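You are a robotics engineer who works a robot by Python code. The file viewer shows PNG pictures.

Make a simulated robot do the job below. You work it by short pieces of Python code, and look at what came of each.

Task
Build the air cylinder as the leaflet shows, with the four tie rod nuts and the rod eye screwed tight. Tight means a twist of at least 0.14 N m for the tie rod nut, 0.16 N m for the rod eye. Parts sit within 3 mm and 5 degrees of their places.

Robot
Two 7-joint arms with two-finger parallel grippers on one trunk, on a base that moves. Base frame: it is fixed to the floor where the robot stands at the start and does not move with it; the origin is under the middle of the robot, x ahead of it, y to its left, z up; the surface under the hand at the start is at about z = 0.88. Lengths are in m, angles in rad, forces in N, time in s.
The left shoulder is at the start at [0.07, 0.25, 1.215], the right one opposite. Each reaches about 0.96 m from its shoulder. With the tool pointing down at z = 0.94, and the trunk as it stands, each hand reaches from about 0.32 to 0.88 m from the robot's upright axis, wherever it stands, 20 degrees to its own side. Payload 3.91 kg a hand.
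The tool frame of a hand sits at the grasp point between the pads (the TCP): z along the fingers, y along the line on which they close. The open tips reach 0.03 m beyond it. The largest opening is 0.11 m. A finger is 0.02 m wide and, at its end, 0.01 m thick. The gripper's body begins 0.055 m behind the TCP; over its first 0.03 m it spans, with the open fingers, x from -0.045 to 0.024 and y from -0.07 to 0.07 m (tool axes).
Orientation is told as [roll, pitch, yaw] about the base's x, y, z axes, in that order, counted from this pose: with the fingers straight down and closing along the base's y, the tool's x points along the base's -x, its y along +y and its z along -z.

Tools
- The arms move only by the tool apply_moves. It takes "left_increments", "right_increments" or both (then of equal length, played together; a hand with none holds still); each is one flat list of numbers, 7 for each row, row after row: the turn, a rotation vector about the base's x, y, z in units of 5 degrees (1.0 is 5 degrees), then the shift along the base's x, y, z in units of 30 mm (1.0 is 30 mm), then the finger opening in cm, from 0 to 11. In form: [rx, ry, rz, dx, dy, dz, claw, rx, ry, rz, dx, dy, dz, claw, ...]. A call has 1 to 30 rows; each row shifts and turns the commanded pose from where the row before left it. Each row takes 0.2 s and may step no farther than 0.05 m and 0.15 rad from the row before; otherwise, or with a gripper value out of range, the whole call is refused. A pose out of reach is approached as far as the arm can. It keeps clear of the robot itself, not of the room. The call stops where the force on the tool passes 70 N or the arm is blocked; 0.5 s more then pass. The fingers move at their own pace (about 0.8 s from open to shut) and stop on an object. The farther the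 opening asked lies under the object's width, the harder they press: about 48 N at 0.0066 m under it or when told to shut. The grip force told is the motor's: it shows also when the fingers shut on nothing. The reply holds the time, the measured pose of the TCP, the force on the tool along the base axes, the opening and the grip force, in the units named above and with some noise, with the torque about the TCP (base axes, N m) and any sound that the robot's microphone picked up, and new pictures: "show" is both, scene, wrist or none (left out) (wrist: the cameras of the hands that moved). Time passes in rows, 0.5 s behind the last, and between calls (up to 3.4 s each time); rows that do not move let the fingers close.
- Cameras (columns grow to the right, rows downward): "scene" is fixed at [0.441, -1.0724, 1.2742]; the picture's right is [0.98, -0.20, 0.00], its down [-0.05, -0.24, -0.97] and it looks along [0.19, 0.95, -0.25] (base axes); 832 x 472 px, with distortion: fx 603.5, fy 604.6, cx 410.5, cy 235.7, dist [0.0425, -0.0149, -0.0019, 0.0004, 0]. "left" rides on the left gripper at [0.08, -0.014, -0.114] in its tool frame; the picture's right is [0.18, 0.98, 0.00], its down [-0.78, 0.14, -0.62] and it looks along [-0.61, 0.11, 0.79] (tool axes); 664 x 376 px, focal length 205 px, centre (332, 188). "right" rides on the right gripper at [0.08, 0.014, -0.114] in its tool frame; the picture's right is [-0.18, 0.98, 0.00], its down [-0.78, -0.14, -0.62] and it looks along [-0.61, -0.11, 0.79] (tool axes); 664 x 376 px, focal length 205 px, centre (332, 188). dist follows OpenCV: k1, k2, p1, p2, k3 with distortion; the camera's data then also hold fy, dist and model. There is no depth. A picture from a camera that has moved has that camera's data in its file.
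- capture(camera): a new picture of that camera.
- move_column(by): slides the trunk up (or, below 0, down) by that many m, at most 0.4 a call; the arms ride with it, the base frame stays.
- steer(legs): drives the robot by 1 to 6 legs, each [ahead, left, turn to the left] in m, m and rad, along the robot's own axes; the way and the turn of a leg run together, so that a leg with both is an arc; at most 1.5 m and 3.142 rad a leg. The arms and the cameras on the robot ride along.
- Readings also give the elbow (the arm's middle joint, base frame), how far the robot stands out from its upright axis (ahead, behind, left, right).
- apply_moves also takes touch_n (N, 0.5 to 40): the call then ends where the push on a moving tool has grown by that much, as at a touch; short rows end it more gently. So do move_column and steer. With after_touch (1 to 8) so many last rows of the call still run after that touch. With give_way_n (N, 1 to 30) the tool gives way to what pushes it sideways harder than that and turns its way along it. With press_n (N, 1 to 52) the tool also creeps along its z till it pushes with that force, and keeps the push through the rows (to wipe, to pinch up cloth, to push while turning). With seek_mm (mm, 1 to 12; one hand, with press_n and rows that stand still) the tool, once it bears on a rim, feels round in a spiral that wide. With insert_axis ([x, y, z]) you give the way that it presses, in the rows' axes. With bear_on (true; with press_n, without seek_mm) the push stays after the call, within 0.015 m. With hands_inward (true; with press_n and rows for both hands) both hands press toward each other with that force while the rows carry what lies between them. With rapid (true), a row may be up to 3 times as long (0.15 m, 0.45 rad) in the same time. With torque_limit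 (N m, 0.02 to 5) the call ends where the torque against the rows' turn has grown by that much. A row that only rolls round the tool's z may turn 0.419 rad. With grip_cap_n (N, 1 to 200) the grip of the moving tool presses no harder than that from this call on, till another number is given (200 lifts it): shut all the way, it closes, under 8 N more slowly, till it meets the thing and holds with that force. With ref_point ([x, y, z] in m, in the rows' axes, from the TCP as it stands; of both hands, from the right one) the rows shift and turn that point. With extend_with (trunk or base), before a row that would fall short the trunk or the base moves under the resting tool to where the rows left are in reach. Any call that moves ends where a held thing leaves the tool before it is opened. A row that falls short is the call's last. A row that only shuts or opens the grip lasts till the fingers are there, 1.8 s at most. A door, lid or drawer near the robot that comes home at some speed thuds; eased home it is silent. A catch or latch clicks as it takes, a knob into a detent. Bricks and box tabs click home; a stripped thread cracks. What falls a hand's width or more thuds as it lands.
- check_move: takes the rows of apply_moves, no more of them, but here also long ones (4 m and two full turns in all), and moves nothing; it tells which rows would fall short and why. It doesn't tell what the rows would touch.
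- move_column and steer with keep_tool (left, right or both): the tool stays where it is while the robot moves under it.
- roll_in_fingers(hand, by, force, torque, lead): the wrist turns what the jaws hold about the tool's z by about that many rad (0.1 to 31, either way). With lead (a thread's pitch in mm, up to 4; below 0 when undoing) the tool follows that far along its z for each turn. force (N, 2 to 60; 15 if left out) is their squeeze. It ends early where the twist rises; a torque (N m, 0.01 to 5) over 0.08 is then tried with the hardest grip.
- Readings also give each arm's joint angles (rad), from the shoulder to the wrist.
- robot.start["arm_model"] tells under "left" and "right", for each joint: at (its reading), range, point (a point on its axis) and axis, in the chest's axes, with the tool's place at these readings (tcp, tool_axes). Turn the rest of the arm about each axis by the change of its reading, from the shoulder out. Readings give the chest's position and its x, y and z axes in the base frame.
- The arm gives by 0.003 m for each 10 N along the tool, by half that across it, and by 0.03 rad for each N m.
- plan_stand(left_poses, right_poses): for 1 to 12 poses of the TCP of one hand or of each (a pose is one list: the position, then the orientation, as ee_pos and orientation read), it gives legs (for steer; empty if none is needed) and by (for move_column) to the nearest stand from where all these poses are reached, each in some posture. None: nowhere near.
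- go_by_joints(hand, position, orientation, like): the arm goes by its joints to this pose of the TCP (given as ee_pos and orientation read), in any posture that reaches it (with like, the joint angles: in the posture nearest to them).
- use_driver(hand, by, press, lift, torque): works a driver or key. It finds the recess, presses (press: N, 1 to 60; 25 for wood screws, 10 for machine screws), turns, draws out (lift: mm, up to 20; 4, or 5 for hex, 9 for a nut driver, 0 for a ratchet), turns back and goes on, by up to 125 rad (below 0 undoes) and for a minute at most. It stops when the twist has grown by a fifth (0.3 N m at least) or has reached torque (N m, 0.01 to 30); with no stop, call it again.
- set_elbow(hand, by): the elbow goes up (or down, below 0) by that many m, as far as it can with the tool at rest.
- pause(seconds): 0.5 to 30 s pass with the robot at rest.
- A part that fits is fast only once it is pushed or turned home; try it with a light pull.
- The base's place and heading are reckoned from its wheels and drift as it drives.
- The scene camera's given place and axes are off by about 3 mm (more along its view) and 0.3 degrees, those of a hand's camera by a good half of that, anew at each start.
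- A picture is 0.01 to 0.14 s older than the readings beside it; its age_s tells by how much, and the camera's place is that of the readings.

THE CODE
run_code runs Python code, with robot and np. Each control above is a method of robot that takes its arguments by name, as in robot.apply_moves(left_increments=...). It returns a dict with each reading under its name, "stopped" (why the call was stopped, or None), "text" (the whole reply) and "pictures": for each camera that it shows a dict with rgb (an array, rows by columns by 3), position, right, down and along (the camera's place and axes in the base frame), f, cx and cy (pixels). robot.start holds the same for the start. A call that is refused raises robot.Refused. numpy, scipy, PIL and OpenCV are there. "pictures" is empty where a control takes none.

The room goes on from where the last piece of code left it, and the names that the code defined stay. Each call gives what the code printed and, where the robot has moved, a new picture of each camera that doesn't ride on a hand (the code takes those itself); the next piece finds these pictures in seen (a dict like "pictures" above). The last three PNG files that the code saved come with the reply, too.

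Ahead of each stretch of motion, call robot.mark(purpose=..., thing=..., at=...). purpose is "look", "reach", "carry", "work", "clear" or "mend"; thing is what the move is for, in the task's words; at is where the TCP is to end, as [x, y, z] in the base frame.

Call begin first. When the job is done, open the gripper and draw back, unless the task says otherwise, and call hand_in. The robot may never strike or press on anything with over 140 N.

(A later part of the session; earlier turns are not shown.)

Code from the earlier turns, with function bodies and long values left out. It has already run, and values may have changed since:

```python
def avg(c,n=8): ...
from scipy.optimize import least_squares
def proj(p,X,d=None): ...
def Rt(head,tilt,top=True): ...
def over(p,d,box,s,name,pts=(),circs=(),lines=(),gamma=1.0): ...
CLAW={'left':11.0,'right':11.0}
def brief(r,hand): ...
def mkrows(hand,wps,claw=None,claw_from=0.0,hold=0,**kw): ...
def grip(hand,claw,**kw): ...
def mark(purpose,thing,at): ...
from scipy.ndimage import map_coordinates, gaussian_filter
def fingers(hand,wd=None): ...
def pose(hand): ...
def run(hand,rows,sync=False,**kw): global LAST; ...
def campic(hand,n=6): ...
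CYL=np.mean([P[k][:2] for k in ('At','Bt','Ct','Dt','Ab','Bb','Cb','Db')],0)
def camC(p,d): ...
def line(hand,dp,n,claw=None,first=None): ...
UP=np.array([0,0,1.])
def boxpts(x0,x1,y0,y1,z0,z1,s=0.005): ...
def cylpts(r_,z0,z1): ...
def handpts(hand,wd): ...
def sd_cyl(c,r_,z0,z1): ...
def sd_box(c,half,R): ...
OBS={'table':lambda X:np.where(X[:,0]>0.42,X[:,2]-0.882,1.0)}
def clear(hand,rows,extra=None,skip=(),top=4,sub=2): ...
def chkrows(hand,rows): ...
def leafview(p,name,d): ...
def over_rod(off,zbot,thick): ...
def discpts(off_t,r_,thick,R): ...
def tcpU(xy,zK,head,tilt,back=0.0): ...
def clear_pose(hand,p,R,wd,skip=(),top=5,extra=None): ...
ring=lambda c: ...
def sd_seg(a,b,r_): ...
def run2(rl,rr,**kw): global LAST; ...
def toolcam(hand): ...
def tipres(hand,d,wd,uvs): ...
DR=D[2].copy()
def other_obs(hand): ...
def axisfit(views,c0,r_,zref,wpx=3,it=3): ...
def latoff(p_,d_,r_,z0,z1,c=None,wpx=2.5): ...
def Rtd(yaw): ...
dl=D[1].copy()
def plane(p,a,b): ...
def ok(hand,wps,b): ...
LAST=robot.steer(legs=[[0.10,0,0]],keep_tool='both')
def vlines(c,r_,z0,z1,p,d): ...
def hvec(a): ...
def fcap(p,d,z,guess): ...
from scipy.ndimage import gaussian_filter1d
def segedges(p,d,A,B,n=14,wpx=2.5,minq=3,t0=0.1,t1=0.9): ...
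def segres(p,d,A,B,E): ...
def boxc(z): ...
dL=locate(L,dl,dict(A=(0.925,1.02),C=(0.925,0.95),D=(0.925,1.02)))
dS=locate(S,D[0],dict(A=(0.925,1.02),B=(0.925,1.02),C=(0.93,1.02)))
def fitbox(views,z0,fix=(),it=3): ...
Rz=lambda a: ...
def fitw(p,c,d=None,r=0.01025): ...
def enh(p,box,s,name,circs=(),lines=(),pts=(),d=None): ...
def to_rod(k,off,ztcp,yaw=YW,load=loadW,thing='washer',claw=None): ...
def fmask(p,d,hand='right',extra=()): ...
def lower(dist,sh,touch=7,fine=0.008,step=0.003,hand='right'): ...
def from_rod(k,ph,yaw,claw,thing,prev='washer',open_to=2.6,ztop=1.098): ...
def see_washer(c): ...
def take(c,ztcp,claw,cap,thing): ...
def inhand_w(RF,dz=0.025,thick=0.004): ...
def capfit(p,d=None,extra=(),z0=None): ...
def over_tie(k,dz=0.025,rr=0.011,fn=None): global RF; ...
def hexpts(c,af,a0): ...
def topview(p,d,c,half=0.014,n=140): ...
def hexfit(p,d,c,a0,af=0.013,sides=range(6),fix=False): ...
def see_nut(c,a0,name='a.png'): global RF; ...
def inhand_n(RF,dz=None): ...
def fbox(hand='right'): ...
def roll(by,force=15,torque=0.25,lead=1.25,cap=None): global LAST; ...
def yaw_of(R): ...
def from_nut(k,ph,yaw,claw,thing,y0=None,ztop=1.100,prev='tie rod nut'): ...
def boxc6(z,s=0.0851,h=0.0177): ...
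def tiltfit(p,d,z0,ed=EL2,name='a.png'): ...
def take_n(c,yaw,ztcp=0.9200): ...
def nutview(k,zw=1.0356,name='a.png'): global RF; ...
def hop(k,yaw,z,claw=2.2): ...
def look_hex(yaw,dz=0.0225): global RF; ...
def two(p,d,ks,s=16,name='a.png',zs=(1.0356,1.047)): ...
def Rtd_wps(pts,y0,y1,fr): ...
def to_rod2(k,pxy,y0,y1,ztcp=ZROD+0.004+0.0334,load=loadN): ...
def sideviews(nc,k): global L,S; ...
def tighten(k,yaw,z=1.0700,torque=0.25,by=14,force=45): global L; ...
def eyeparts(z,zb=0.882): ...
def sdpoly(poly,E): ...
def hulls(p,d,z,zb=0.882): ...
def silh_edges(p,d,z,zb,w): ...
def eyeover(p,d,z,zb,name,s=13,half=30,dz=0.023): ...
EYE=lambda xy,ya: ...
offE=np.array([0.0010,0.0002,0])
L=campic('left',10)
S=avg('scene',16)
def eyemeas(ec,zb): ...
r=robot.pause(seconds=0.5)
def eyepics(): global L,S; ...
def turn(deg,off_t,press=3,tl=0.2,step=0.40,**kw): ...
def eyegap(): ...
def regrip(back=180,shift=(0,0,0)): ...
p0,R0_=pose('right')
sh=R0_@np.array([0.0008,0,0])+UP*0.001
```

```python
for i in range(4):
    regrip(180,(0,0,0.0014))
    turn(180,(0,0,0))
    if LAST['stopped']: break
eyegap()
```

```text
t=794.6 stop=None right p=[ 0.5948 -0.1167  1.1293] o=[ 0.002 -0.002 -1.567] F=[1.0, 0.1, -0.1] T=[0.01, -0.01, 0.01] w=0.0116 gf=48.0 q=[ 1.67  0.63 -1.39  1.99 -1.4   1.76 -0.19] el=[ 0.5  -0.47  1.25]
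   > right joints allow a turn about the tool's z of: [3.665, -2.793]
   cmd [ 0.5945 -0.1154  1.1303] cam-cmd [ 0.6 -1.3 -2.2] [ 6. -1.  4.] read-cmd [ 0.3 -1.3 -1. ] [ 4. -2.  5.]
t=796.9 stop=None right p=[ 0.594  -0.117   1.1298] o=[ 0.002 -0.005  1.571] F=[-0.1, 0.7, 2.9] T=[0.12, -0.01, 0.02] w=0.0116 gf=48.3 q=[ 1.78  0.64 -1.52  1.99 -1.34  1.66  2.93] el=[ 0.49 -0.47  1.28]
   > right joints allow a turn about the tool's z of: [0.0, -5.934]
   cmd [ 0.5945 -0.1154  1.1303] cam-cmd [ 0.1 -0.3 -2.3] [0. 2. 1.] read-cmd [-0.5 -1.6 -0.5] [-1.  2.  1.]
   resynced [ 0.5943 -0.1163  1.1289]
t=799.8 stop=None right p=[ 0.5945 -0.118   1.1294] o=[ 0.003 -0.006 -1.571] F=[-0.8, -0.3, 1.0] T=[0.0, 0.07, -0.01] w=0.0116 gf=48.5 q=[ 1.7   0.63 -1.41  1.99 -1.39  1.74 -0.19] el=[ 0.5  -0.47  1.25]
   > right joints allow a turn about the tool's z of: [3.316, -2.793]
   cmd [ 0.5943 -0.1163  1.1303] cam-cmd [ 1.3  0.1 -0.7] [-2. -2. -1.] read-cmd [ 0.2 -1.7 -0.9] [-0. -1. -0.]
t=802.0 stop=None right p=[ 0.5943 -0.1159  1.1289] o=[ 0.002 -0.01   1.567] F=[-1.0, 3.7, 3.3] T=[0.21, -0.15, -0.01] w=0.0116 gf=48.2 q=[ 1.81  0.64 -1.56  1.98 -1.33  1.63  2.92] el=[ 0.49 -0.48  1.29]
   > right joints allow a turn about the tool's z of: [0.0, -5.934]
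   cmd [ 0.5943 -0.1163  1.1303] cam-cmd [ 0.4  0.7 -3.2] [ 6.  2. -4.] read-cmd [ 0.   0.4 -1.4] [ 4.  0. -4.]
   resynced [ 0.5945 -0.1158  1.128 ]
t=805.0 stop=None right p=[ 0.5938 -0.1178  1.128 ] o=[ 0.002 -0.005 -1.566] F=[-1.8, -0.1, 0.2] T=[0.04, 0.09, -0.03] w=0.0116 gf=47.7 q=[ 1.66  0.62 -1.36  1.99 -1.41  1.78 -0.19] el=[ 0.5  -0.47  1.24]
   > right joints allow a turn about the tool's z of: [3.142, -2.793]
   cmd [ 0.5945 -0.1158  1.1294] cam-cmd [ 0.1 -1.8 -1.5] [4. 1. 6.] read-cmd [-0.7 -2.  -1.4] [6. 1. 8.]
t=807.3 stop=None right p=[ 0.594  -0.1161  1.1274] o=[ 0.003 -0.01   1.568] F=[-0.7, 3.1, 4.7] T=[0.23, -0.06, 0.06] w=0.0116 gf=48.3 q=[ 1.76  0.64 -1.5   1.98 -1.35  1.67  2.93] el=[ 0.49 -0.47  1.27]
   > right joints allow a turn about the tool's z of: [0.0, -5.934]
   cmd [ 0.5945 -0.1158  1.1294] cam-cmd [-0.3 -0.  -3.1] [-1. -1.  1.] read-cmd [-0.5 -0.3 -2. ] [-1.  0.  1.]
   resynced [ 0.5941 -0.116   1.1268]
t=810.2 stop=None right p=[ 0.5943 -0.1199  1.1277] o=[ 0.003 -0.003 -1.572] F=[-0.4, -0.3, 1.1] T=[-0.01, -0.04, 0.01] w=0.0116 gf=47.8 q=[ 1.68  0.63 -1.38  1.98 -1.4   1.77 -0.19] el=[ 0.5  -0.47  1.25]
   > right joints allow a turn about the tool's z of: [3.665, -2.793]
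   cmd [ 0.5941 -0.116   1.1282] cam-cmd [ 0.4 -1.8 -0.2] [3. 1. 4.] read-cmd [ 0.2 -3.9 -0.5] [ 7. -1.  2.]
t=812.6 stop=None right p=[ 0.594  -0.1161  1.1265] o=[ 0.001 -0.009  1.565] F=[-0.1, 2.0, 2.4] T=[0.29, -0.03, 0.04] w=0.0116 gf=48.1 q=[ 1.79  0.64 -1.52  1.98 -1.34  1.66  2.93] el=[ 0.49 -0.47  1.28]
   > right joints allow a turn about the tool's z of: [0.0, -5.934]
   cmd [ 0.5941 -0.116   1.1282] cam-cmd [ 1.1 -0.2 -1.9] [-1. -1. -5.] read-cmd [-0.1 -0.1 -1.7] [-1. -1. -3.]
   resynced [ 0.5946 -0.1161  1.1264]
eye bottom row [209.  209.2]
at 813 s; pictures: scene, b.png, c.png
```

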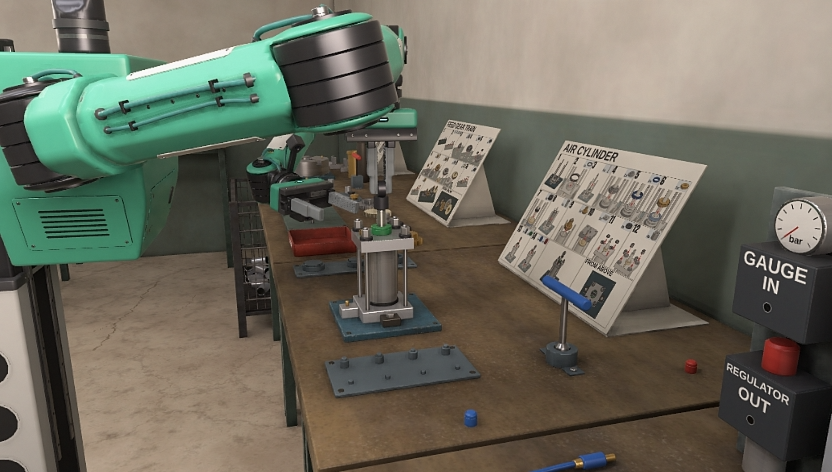

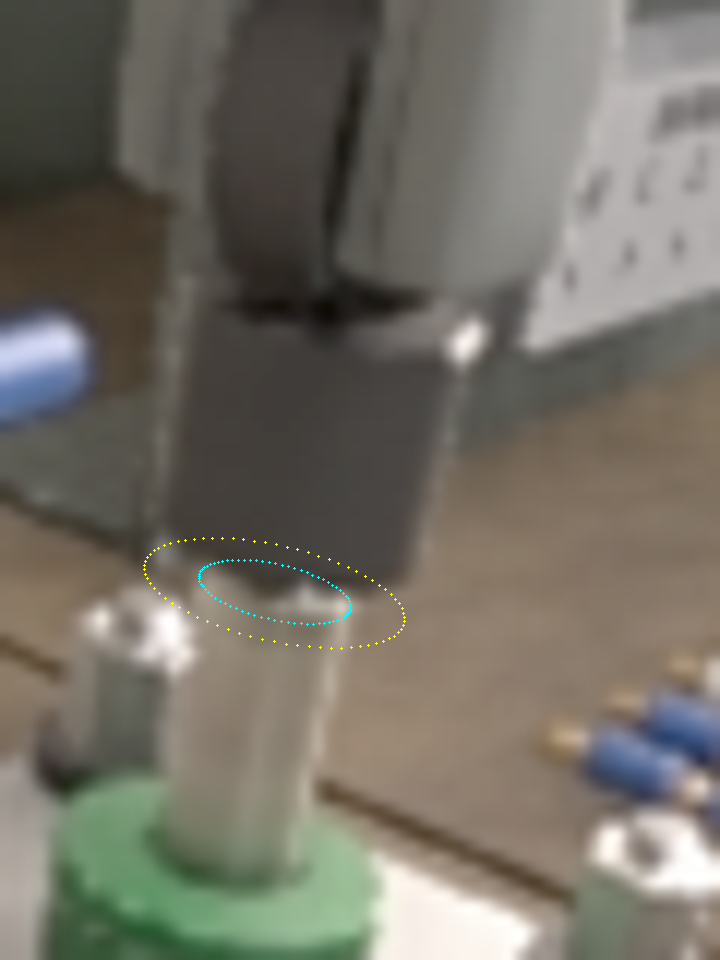

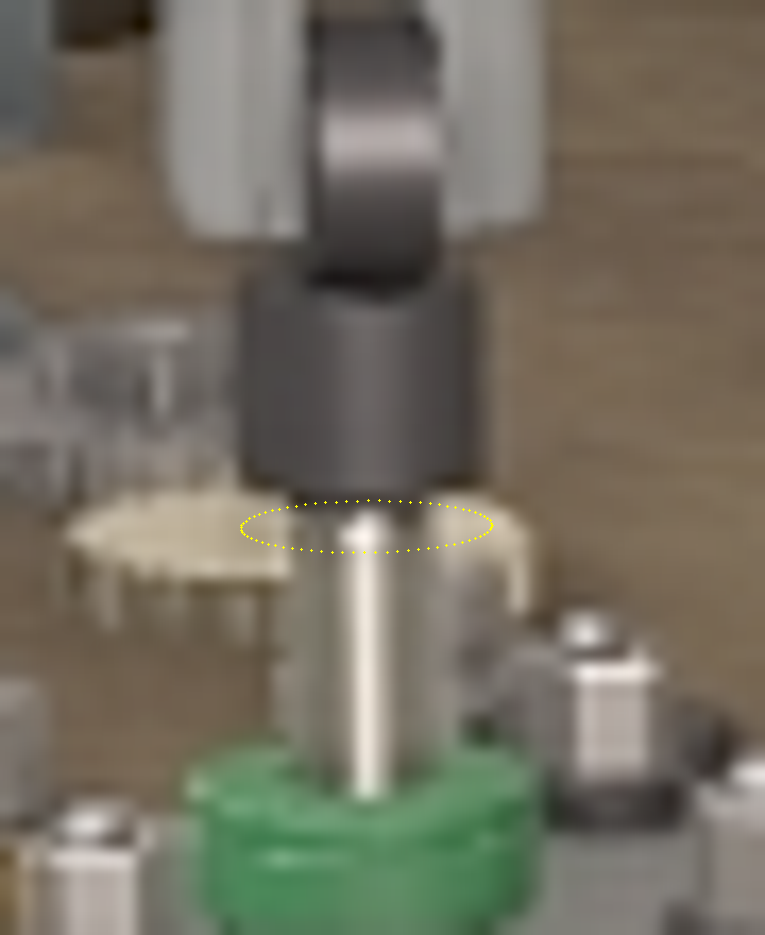

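```python
import inspect
mark('work','rod eye',pose('right')[0])
regrip(180,(0,0,0.0012))
turn(180,(0,0,0),press=3,tl=0.10,step=0.30)
print(LAST['text'])
eyegap()
```

```text
t=815.4 stop=None right p=[ 0.5941 -0.1172  1.1272] o=[ 0.001 -0.003 -1.57 ] F=[-0.5, 0.5, 0.2] T=[-0.01, -0.02, -0.02] w=0.0116 gf=48.3 q=[ 1.69  0.63 -1.4   1.98 -1.39  1.75 -0.19] el=[ 0.5  -0.47  1.25]
   > right joints allow a turn about the tool's z of: [3.316, -2.793]
   cmd [ 0.5946 -0.1161  1.1276] cam-cmd [ 0.2 -1.3 -1.8] [4. 1. 8.] read-cmd [-0.5 -1.1 -0.4] [6. 0. 7.]
t=818.1 stop=None right p=[ 0.594  -0.1155  1.1272] o=[-0.001 -0.008  1.566] F=[0.6, 1.9, 2.2] T=[0.27, -0.09, 0.03] w=0.0116 gf=47.8 q=[ 1.82  0.64 -1.55  1.98 -1.33  1.64  2.93] el=[ 0.49 -0.47  1.29]
   > right joints allow a turn about the tool's z of: [0.0, -5.934]
   cmd [ 0.5946 -0.1161  1.1276] cam-cmd [ 0.2  0.6 -3.9] [-1.  1.  1.] read-cmd [-0.6  0.6 -0.4] [-1. -2.  2.]
   resynced [ 0.5944 -0.1155  1.1255]
time_s: 818.1
left_ee_pos: [0.5176, -0.006, 1.0539]
left_orientation: [-0.009, 1.43, 2.174]
left_ft_force: [-1.0, 0.3, -0.2]
left_torque: [-0.02, 0.0, 0.02]
left_grip_width: 0.0703
left_finger_force: 0.0
left_joint angles: [1.599, 0.679, -2.094, 2.491, -0.476, -0.906, -1.281]
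left_elbow: [0.4922, 0.491, 1.2039]
right_ee_pos: [0.594, -0.1155, 1.1272]
right_orientation: [-0.001, -0.008, 1.566]
right_ft_force: [0.6, 1.9, 2.2]
right_torque: [0.27, -0.09, 0.03]
right_grip_width: 0.0116
right_finger_force: 47.8
right_joint angles: [1.815, 0.642, -1.552, 1.984, -1.326, 1.635, 2.93]
right_elbow: [0.492, -0.4743, 1.2857]
right joints allow a turn about the tool's z of: [0.0, -5.934]
trunk travel left (down, up): [-0.642, 0.298]
robot x, y, heading: [0.0971, -0.0025, -0.003]
stands out: [0.551, 0.29, 0.57, 0.541]
chest position: [0.1027, 0.0001, 1.2061]
chest axes: [[1.0, 0.0, -0.0035], [0.0, 1.0, -0.0003], [0.0035, 0.0003, 1.0]]
eye bottom row [209.9 210. ]
at 818 s; pictures: scene, b.png, c.png
```

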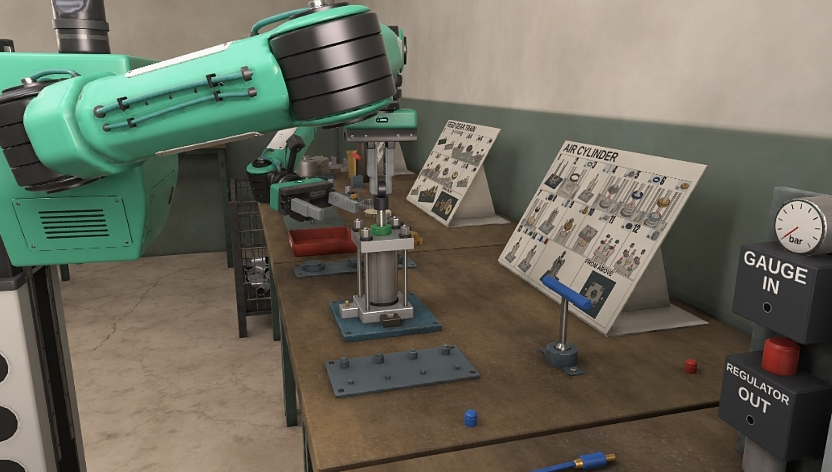

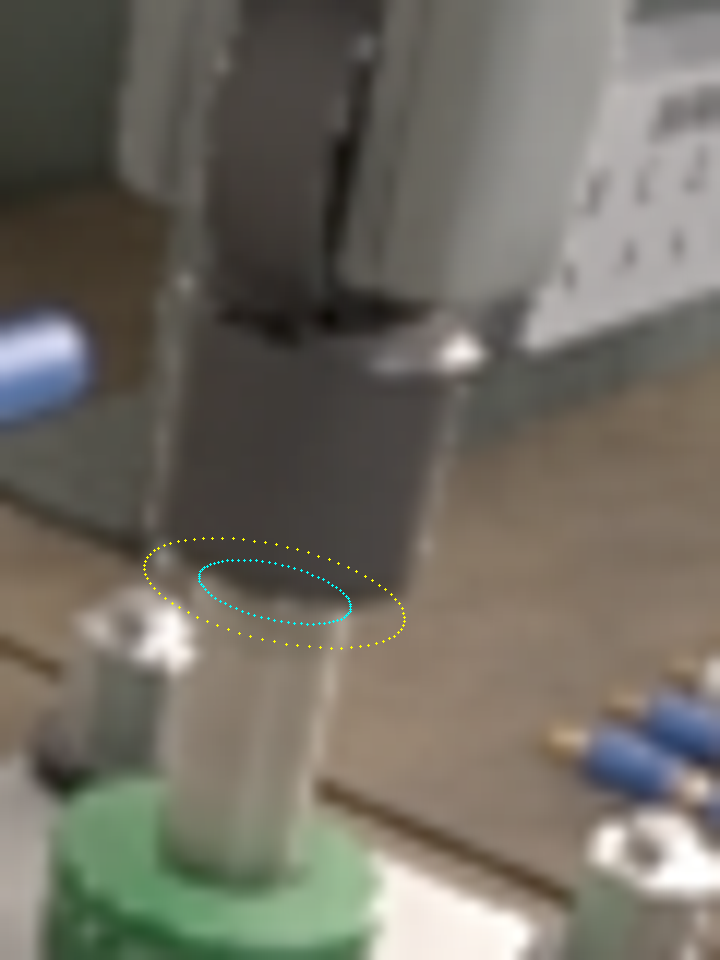

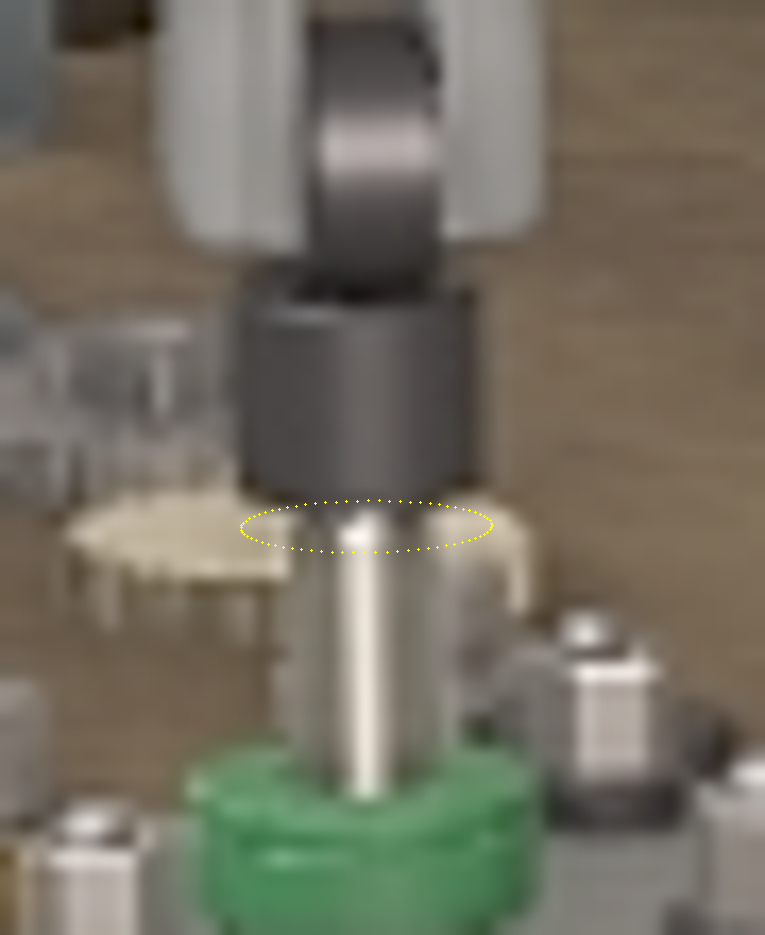

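```python
regrip(180,(0,-0.0007,0.0012))
turn(180,(0,0,0),press=3,tl=0.08,step=0.16)
eyegap()
```

```text
t=820.9 stop=None right p=[ 0.5942 -0.1166  1.1264] o=[ 0.    -0.005 -1.568] F=[0.5, -0.1, 0.0] T=[0.01, -0.02, -0.01] w=0.0116 gf=48.4 q=[ 1.68  0.63 -1.39  1.98 -1.39  1.76 -0.19] el=[ 0.5  -0.47  1.24]
   > right joints allow a turn about the tool's z of: [3.316, -2.793]
   cmd [ 0.5944 -0.1162  1.1267] cam-cmd [ 0.2 -0.8 -2. ] [1. 1. 8.] read-cmd [-0.2 -0.4 -0.3] [3. 1. 8.]
t=828.7 stop=stopped in row 20 (right hand): the torque grew by the amount asked; the commanded pose is now the measured one right p=[ 0.594  -0.1154  1.1251] o=[ 0.    -0.01   1.568] F=[-0.1, 2.1, -0.1] T=[0.09, -0.02, -0.03] w=0.0116 gf=48.2 q=[ 1.8   0.64 -1.54  1.98 -1.33  1.64  2.93] el=[ 0.49 -0.47  1.28]
   > right joints allow a turn about the tool's z of: [0.0, -5.934]
   > stopped in row 20 (right hand): the torque grew by the amount asked; the commanded pose is now the measured one
   cmd [ 0.5944 -0.1162  1.1267] cam-cmd [ 0.4  0.3 -2.7] [ 4. -2.  3.] read-cmd [-0.4  0.8 -1.6] [ 2. -1.  2.]
   resynced [ 0.5944 -0.1157  1.1245]
eye bottom row [209.9 210. ]
at 829 s; pictures: scene, b.png, c.png
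```

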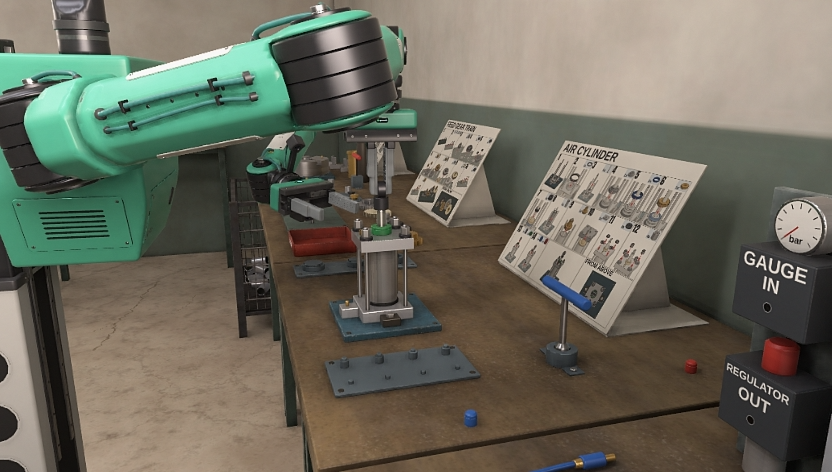

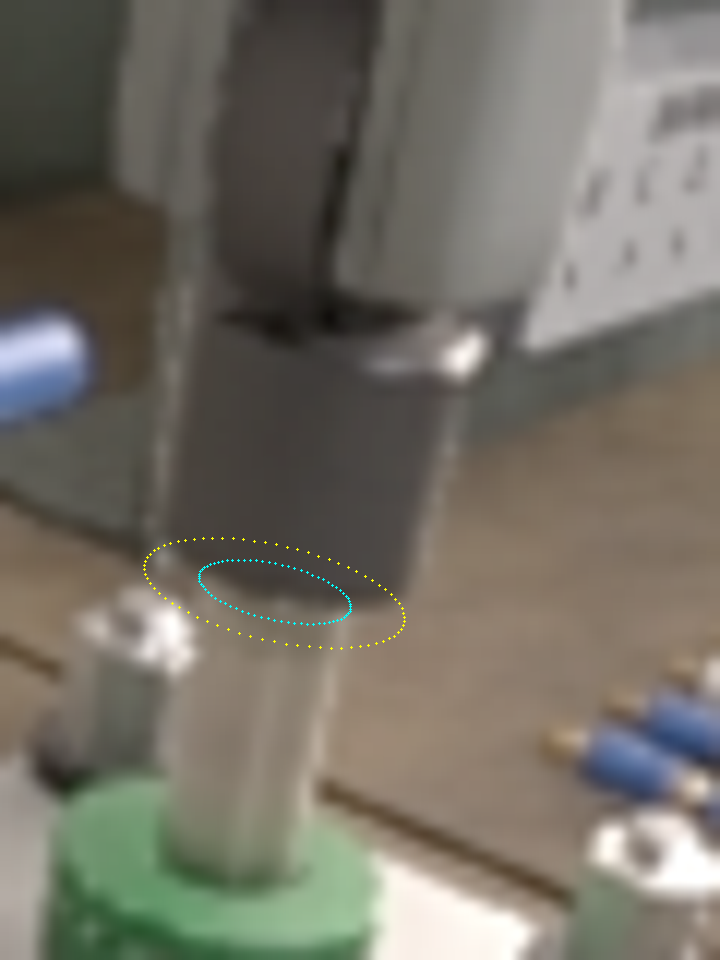

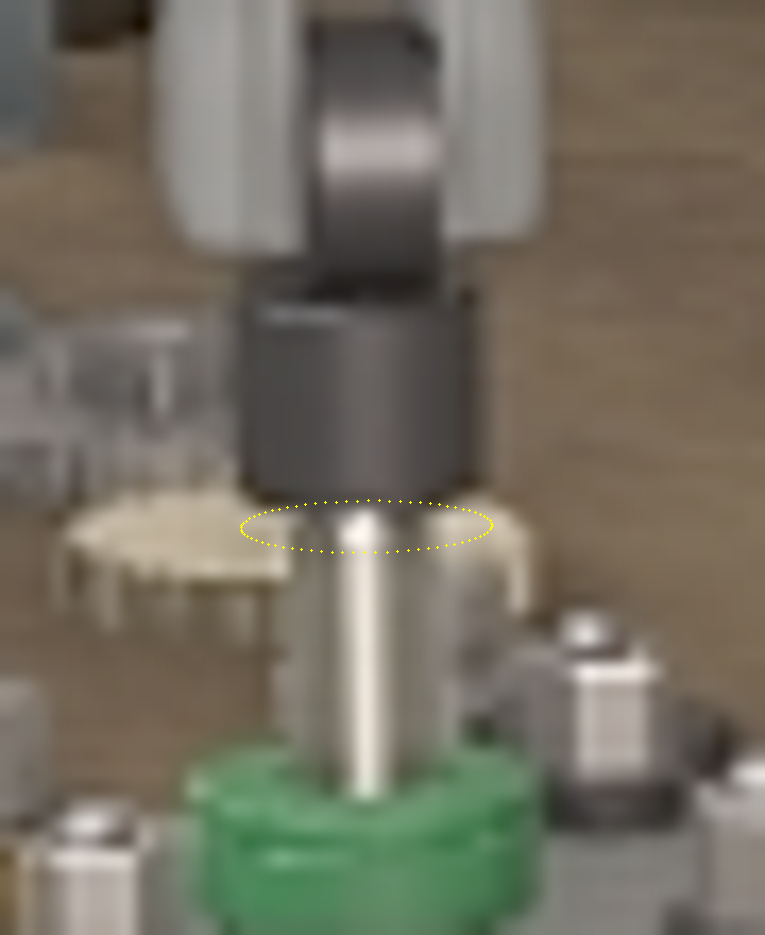

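```python
S_prev=S; L_prev=L
regrip(180,(0,-0.0008,0.0015))
turn(25,(0,0,0),press=3,tl=0.12,step=0.03)
print(LAST['right_torque'],LAST['right_orientation'])
eyegap()
```

```text
t=831.5 stop=None right p=[ 0.5942 -0.1173  1.127 ] o=[-0.003 -0.013 -1.564] F=[-0.8, -0.6, -0.2] T=[-0.01, -0.04, -0.02] w=0.0116 gf=47.7 q=[ 1.7   0.62 -1.4   1.98 -1.38  1.76 -0.2 ] el=[ 0.5  -0.47  1.25]
   > right joints allow a turn about the tool's z of: [3.316, -2.793]
   cmd [ 0.5944 -0.1165  1.126 ] cam-cmd [ 0.3  0.4 -0.5] [-3.  5.  8.] read-cmd [-0.2 -0.8  1. ] [-2.  3.  9.]
t=836.1 stop=None right p=[ 0.594 -0.117  1.127] o=[-0.003 -0.015 -2.002] F=[0.6, -1.5, 3.3] T=[-0.03, 0.02, 0.03] w=0.0116 gf=48.0 q=[ 1.71  0.62 -1.42  1.98 -1.37  1.75  0.24] el=[ 0.5  -0.47  1.26]
   > right joints allow a turn about the tool's z of: [2.793, -3.142]
   cmd [ 0.5944 -0.1165  1.126 ] cam-cmd [-0.5 -0.8 -0.7] [-4.  5.  8.] read-cmd [-0.4 -0.5  1. ] [-3.  4.  7.]
   resynced [ 0.594  -0.1171  1.1261]
[-0.03, 0.02, 0.03] [-0.003, -0.015, -2.002]
eye bottom row [209.9 210. ]
at 836 s; pictures: scene, b.png, c.png
```

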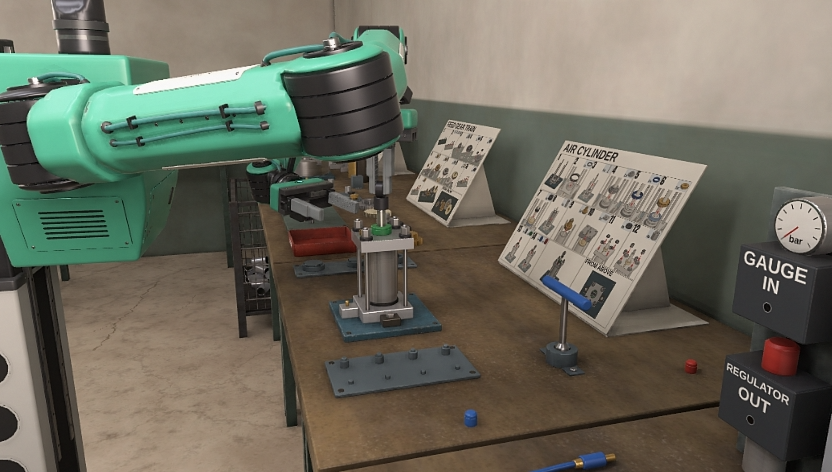

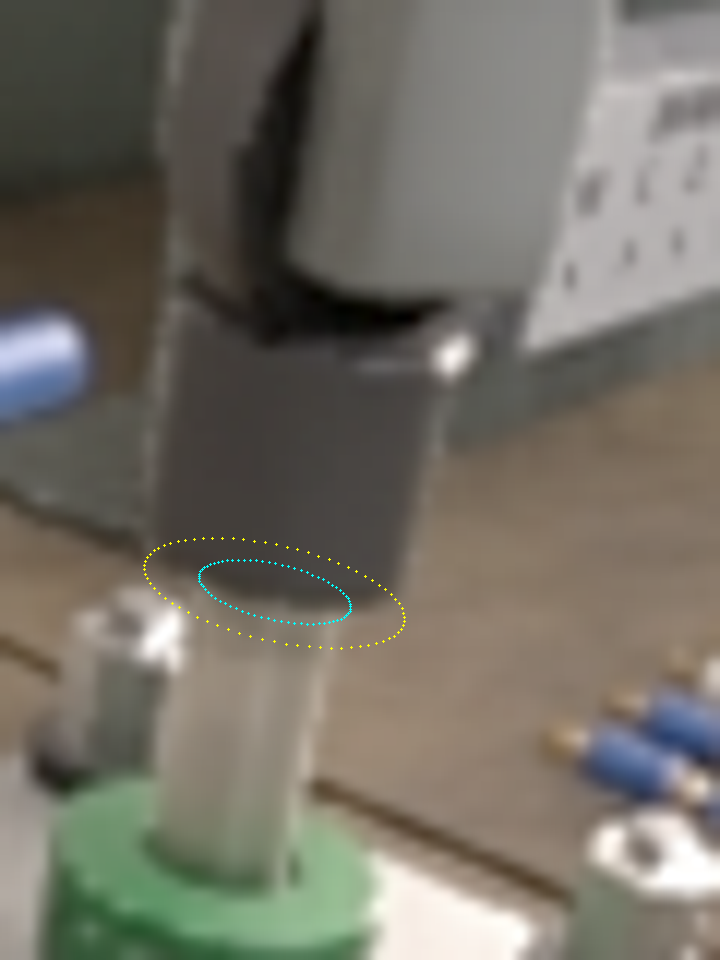

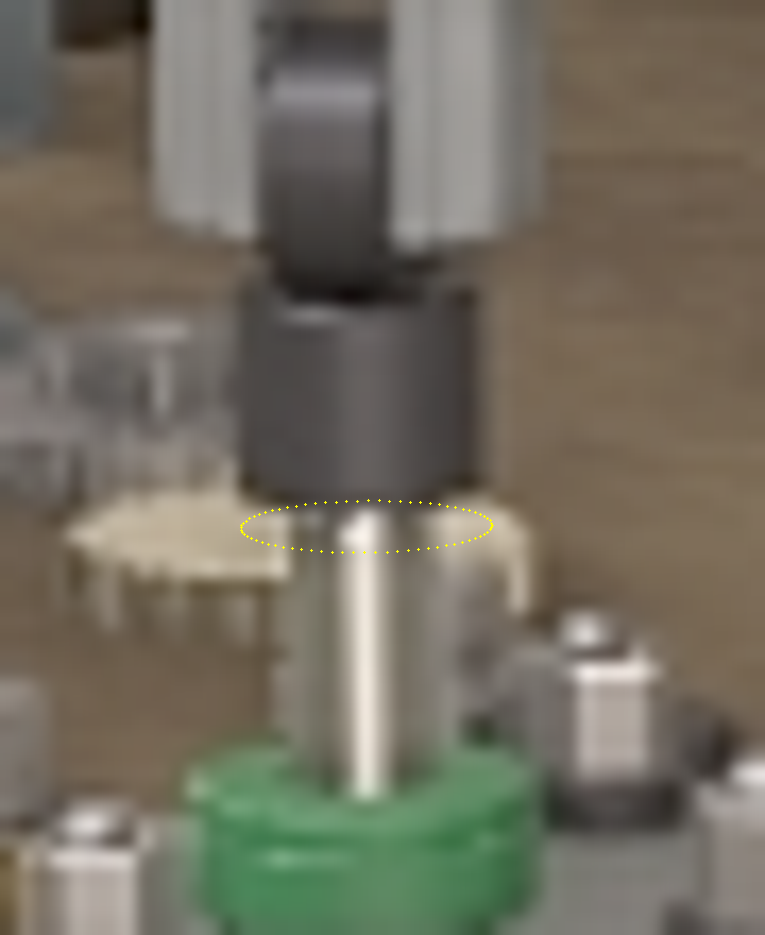

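```python
print(dL,dl,dS,DR)
# sub-pixel sink between the last two picture sets
import cv2
def shiftfit(A,B,box):
    x0,y0,x1,y1=box; a=A['rgbf'].mean(2); b=B['rgbf'].mean(2); yy,xx=np.mgrid[y0:y1,x0:x1].astype(float)
    r=least_squares(lambda s:(map_coordinates(b,[yy+s[1],xx+s[0]],order=3)-a[y0:y1,x0:x1]).ravel(),[0.01,0.01],diff_step=None,x_scale=0.1)
    return r.x
print(shiftfit(S_prev,S,(372,205,392,212)))
```

```text
[-0.0001 -0.0002  0.0002  0.0007  0.0017  0.0008] [ 0.0012  0.0012 -0.0005  0.0021 -0.0015 -0.001 ] [ 0.0012  0.0007  0.0052 -0.0027 -0.0041 -0.004 ] [ 0.0012  0.0008  0.0003 -0.0002  0.0027 -0.0038]
[ 0.0805 -0.0029]
at 836 s; pictures: none, as the robot has not moved
```

```python
OBS['righthand']=other_obs('right')
OBS['eyebody']=sd_cyl(CYL,0.012,1.0715,1.092); OBS['eyering']=sd_cyl(CYL,0.0145,1.090,1.119)
HDL,TL=-41.0,87.0
Rl=Rt(HDL,TL)
Krod=np.r_[CYL,1.0585]
pl_g=Krod-Rl[:,2]*0.021
pl_pre=Krod-Rl[:,2]*0.048+np.array([0,0,0.002])
print(pl_g,pl_pre)
for wd in (0.014,0.034):
    print(wd,clear_pose('left',pl_g,Rl,wd,skip=('lefthand','rod'),top=8))
pl_mid=Krod-Rl[:,2]*0.105+np.array([0,0,0.008])
rowsL=mkrows('left',[(pl_mid,Rl),(pl_pre,Rl)],claw=3.4,v=0.025,w=0.1)
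clear('left',rowsL,skip=('lefthand',),top=8)
chkrows('left',np.concatenate([rowsL,line('left',pl_g-pl_pre,3,claw=3.4)]))
print(pl_mid)
```

```text
[ 0.5787 -0.1032  1.0596] [ 0.5583 -0.0855  1.063 ]
0.014 [(1.8, 'finger', 'nutC'), (2.5, 'tip', 'eyebody'), (3.5, 'tip', 'wiper'), (4.2, 'finger', 'tieC'), (5.2, 'finger', 'wiper'), (7.2, 'finger', 'eyebody'), (7.7, 'finger', 'port2'), (8.0, 'tip', 'gland')]
0.034 [(4.1, 'tip', 'wiper'), (6.7, 'tip', 'eyebody'), (7.7, 'finger', 'port2'), (8.6, 'tip', 'port2'), (9.3, 'tip', 'nutA'), (9.3, 'tip', 'nutD'), (9.9, 'finger', 'wiper'), (9.9, 'tip', 'gland')]
clearance: [(('tip', 'port2'), np.float64(10.6), 6), (('finger', 'nutC'), np.float64(10.8), 6), (('tip', 'nutC'), np.float64(11.2), 6), (('tip', 'wiper'), np.float64(11.4), 6), (('tip', 'eyebody'), np.float64(13.1), 6), (('finger', 'tieC'), np.float64(13.9), 6), (('tip', 'tieC'), np.float64(14.0), 6), (('tip', 'gland'), np.float64(17.3), 6)] of 7
every row is in reach
[ 0.5154 -0.0482  1.072 ]
at 836 s; pictures: scene
```

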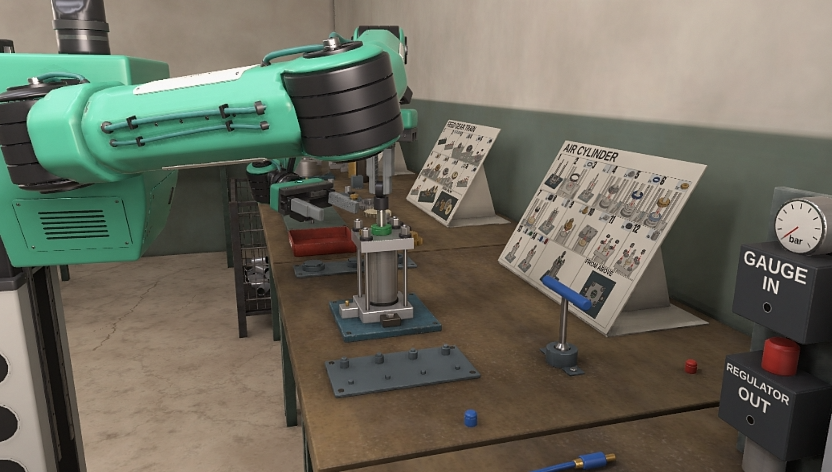

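```python
TL=85.0; Rl=Rt(HDL,TL)
pl_g=Krod-Rl[:,2]*0.022; pl_pre=Krod-Rl[:,2]*0.050; pl_mid=Krod-Rl[:,2]*0.10+np.array([0,0,0.003])
mark('reach','piston rod',pl_g)
rowsL=mkrows('left',[(pl_mid,Rl),(pl_pre,Rl)],claw=3.4,v=0.025,w=0.1)
clear('left',rowsL,skip=('lefthand',),top=4)
run('left',rowsL)
L=campic('left',10); S=avg('scene',12)
u,v=proj(L,Krod,dL)[0]; print(u,v)
over(L,dL,(u-60,v-50,u+60,v+70),8,'b.png',circs=[(np.r_[CYL,1.0715],0.012),(np.r_[CYL,1.0445],0.007),(np.r_[CYL,1.0445],0.0167)],lines=fingers('left'),gamma=0.7)
over(S,dS,(325,180,415,250),11,'c.png',circs=[(np.r_[CYL,1.0715],0.012),(np.r_[CYL,1.0445],0.0167)],lines=fingers('left'),gamma=0.7)
print(latoff(L,dL,0.007,1.052,1.066))
```

```text
clearance: [(('tip', 'port2'), np.float64(9.3), 6), (('finger', 'nutC'), np.float64(10.9), 6), (('tip', 'nutC'), np.float64(11.0), 6), (('tip', 'wiper'), np.float64(12.2), 6)] of 7
t=838.1 stop=None left p=[ 0.5572 -0.0837  1.0621] o=[-0.037  1.48   2.389] F=[0.8, 0.9, -1.1] T=[0.03, 0.02, 0.02] w=0.0344 gf=0.0 q=[ 1.53  0.35 -1.95  2.33 -0.28 -1.3  -1.34] el=[0.55 0.37 1.18]
   > left joints allow a turn about the tool's z of: [2.443, -4.538]
   cmd [ 0.5569 -0.0843  1.0629] cam-cmd [ 0.2 -0.5  0.3] [6. 2. 1.] read-cmd [ 0.3  0.6 -0.8] [ 5.  0. -0.]
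332.4767781069413 145.85716790855338
(np.float64(-1.13), np.float64(13.48), 11)
at 838 s; pictures: scene, b.png, c.png
```

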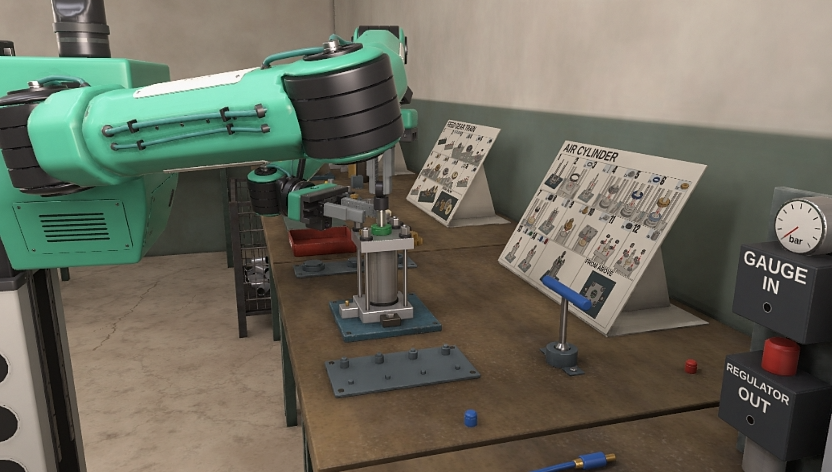

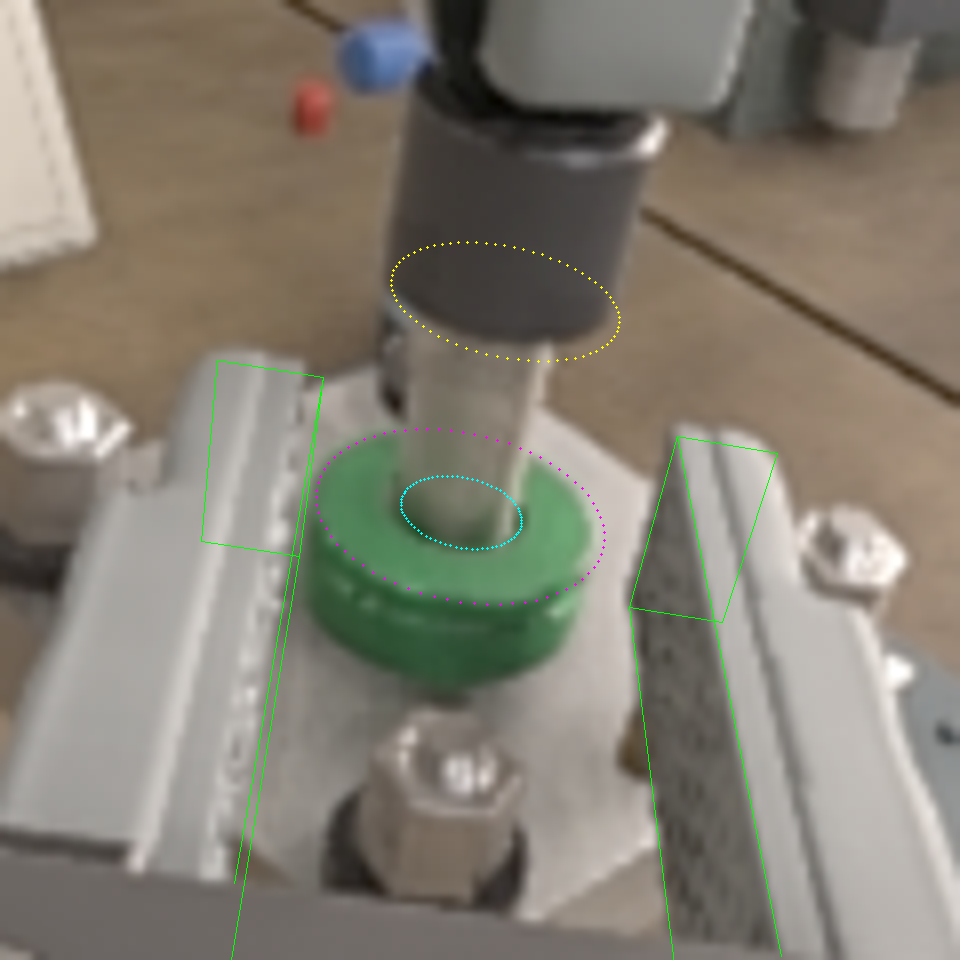

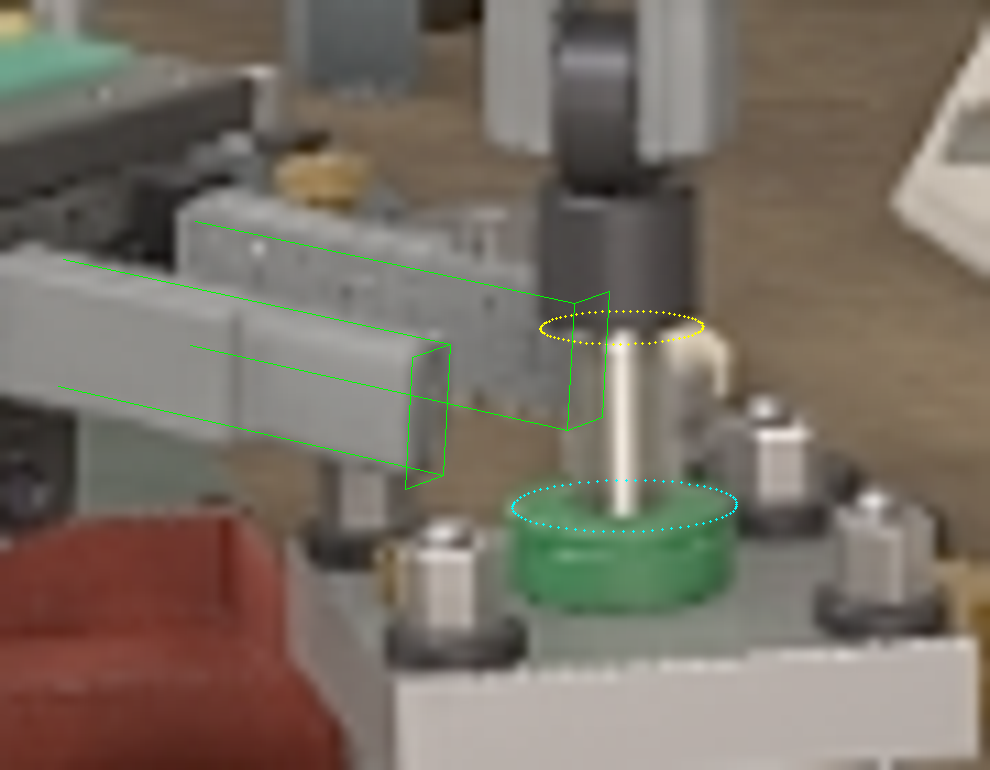

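```python
tgt=pl_g+np.array([0,0,-0.0012])
run('left',mkrows('left',[(tgt,Rl)],v=0.01),touch_n=6)
if not LAST['stopped']:
    grip('left',0.0,grip_cap_n=48)
    brief(LAST,'right')
L=campic('left',10); S=avg('scene',12)
u,v=proj(L,Krod,dL)[0]; print(u,v)
over(L,dL,(u-60,v-50,u+60,v+70),8,'b.png',gamma=0.7)
over(S,dS,(325,180,415,250),11,'c.png',gamma=0.7)
```

```text
t=839.8 stop=None left p=[ 0.579  -0.1007  1.0588] o=[-0.037  1.48   2.389] F=[-0.1, 0.0, 0.0] T=[-0.02, 0.01, 0.0] w=0.0344 gf=0.1 q=[ 1.53  0.32 -1.93  2.25 -0.26 -1.25 -1.33] el=[0.56 0.36 1.18]
   > left joints allow a turn about the tool's z of: [2.443, -4.363]
   cmd [ 0.578  -0.1026  1.0592] cam-cmd [ 1.6 -1.5 -1.2] [ 4.  1. -0.] read-cmd [ 1.   1.9 -0.4] [ 5.  0. -0.]
t=840.6 stop=None left p=[ 0.5784 -0.1024  1.0596] o=[-0.035  1.479  2.392] F=[0.2, -0.4, -1.1] T=[0.0, 0.03, 0.01] w=0.013 gf=47.6 q=[ 1.53  0.32 -1.93  2.25 -0.26 -1.25 -1.33] el=[0.56 0.36 1.18]
   > left joints allow a turn about the tool's z of: [2.443, -4.363]
   cmd [ 0.578  -0.1026  1.0592] cam-cmd [-1.2 -1.2  0.5] [ 6.  2. -0.] read-cmd [0.4 0.2 0.4] [5. 1. 1.]
t=840.6 stop=None right p=[ 0.594  -0.1174  1.127 ] o=[-0.005 -0.013 -2.002] F=[-0.9, 0.2, 4.2] T=[-0.02, -0.03, -0.03] w=0.0116 gf=48.2 q=[ 1.71  0.62 -1.42  1.97 -1.36  1.75  0.24] el=[ 0.5  -0.47  1.25]
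   > left joints allow a turn about the tool's z of: [2.443, -4.363]
332.76051447225603 161.2270931303949
at 841 s; pictures: scene, b.png, c.png
```

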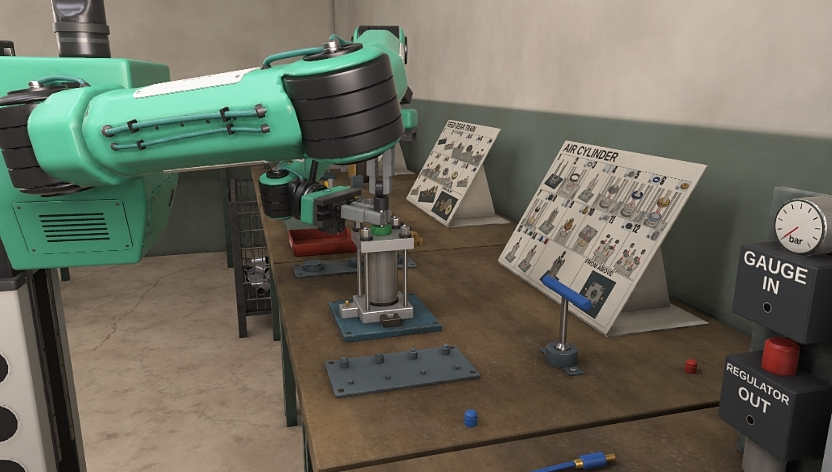

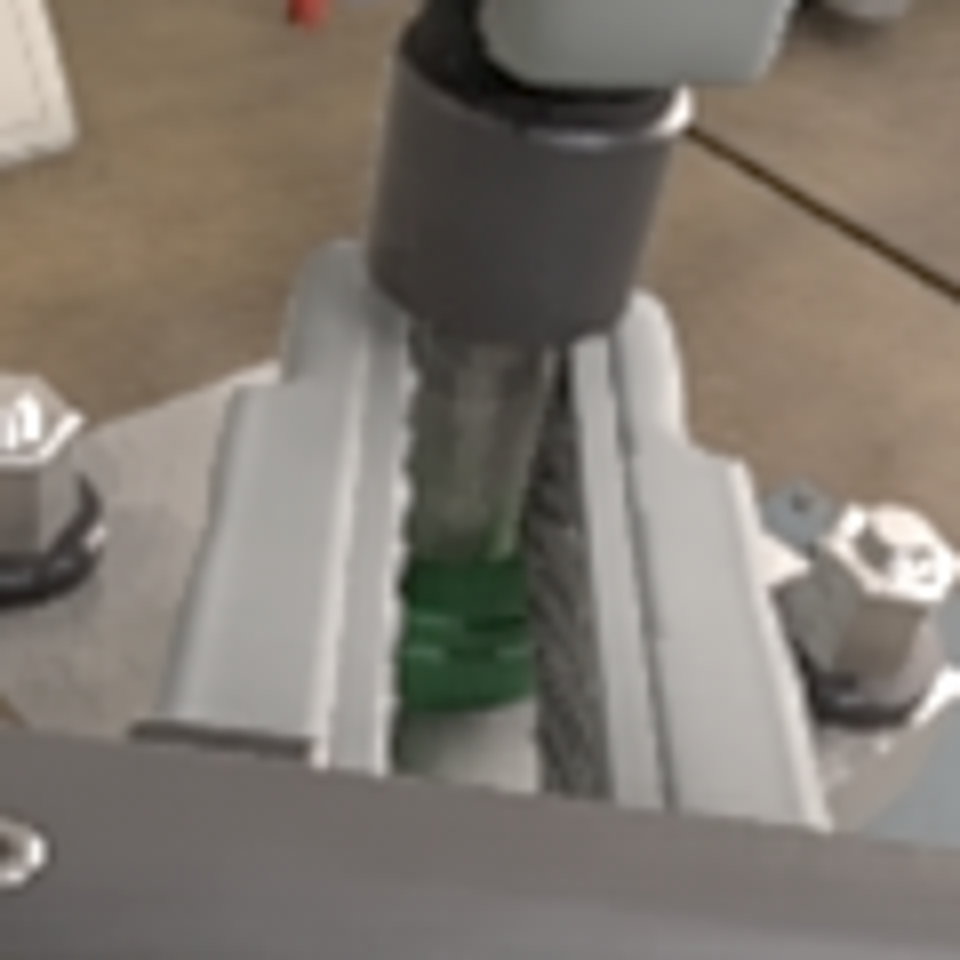

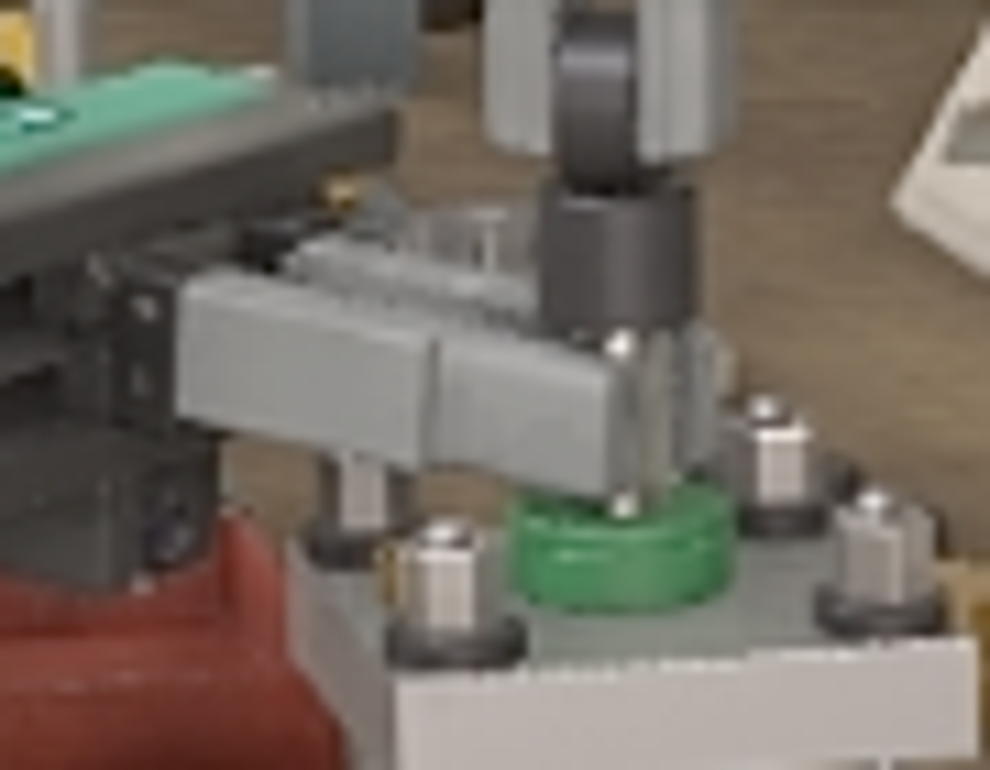

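```python
mark('work','rod eye',pose('right')[0])
turn(45,(0,0,0),press=3,tl=0.25,step=0.03)
print(LAST['right_torque'],LAST['right_orientation'],'left',LAST['left_torque'],LAST['left_ft_force'],LAST['left_orientation'])
print([l for l in LAST['text'].split('\n') if 'heard' in l or 'stopp' in l or 'mean' in l])
```

```text
t=845.6 stop=stopped in row 9 (right hand): the torque grew by the amount asked; the commanded pose is now the measured one right p=[ 0.5939 -0.1186  1.1268] o=[-0.008 -0.011 -2.251] F=[0.1, 1.1, 1.3] T=[0.03, -0.01, 0.0] w=0.0116 gf=48.2 q=[ 1.72  0.63 -1.43  1.97 -1.36  1.74  0.48] el=[ 0.5  -0.47  1.26]
   > right joints allow a turn about the tool's z of: [2.618, -3.491]
   > stopped in row 9 (right hand): the torque grew by the amount asked; the commanded pose is now the measured one
   cmd [ 0.594  -0.1171  1.1261] cam-cmd [ 1.  -1.1 -0.2] [  5.   0. 539.] read-cmd [-0.1 -1.5  0.7] [  7.  -1. 536.]
   resynced [ 0.5944 -0.1184  1.1264]
[0.03, -0.01, 0.0] [-0.008, -0.011, -2.251] left [0.03, 0.0, -0.01] [-0.8, -0.9, 0.2] [-0.043, 1.477, 2.379]
['stopped in row 9 (right hand): the torque grew by the amount asked; the commanded pose is now the measured one']
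at 846 s; pictures: scene
```

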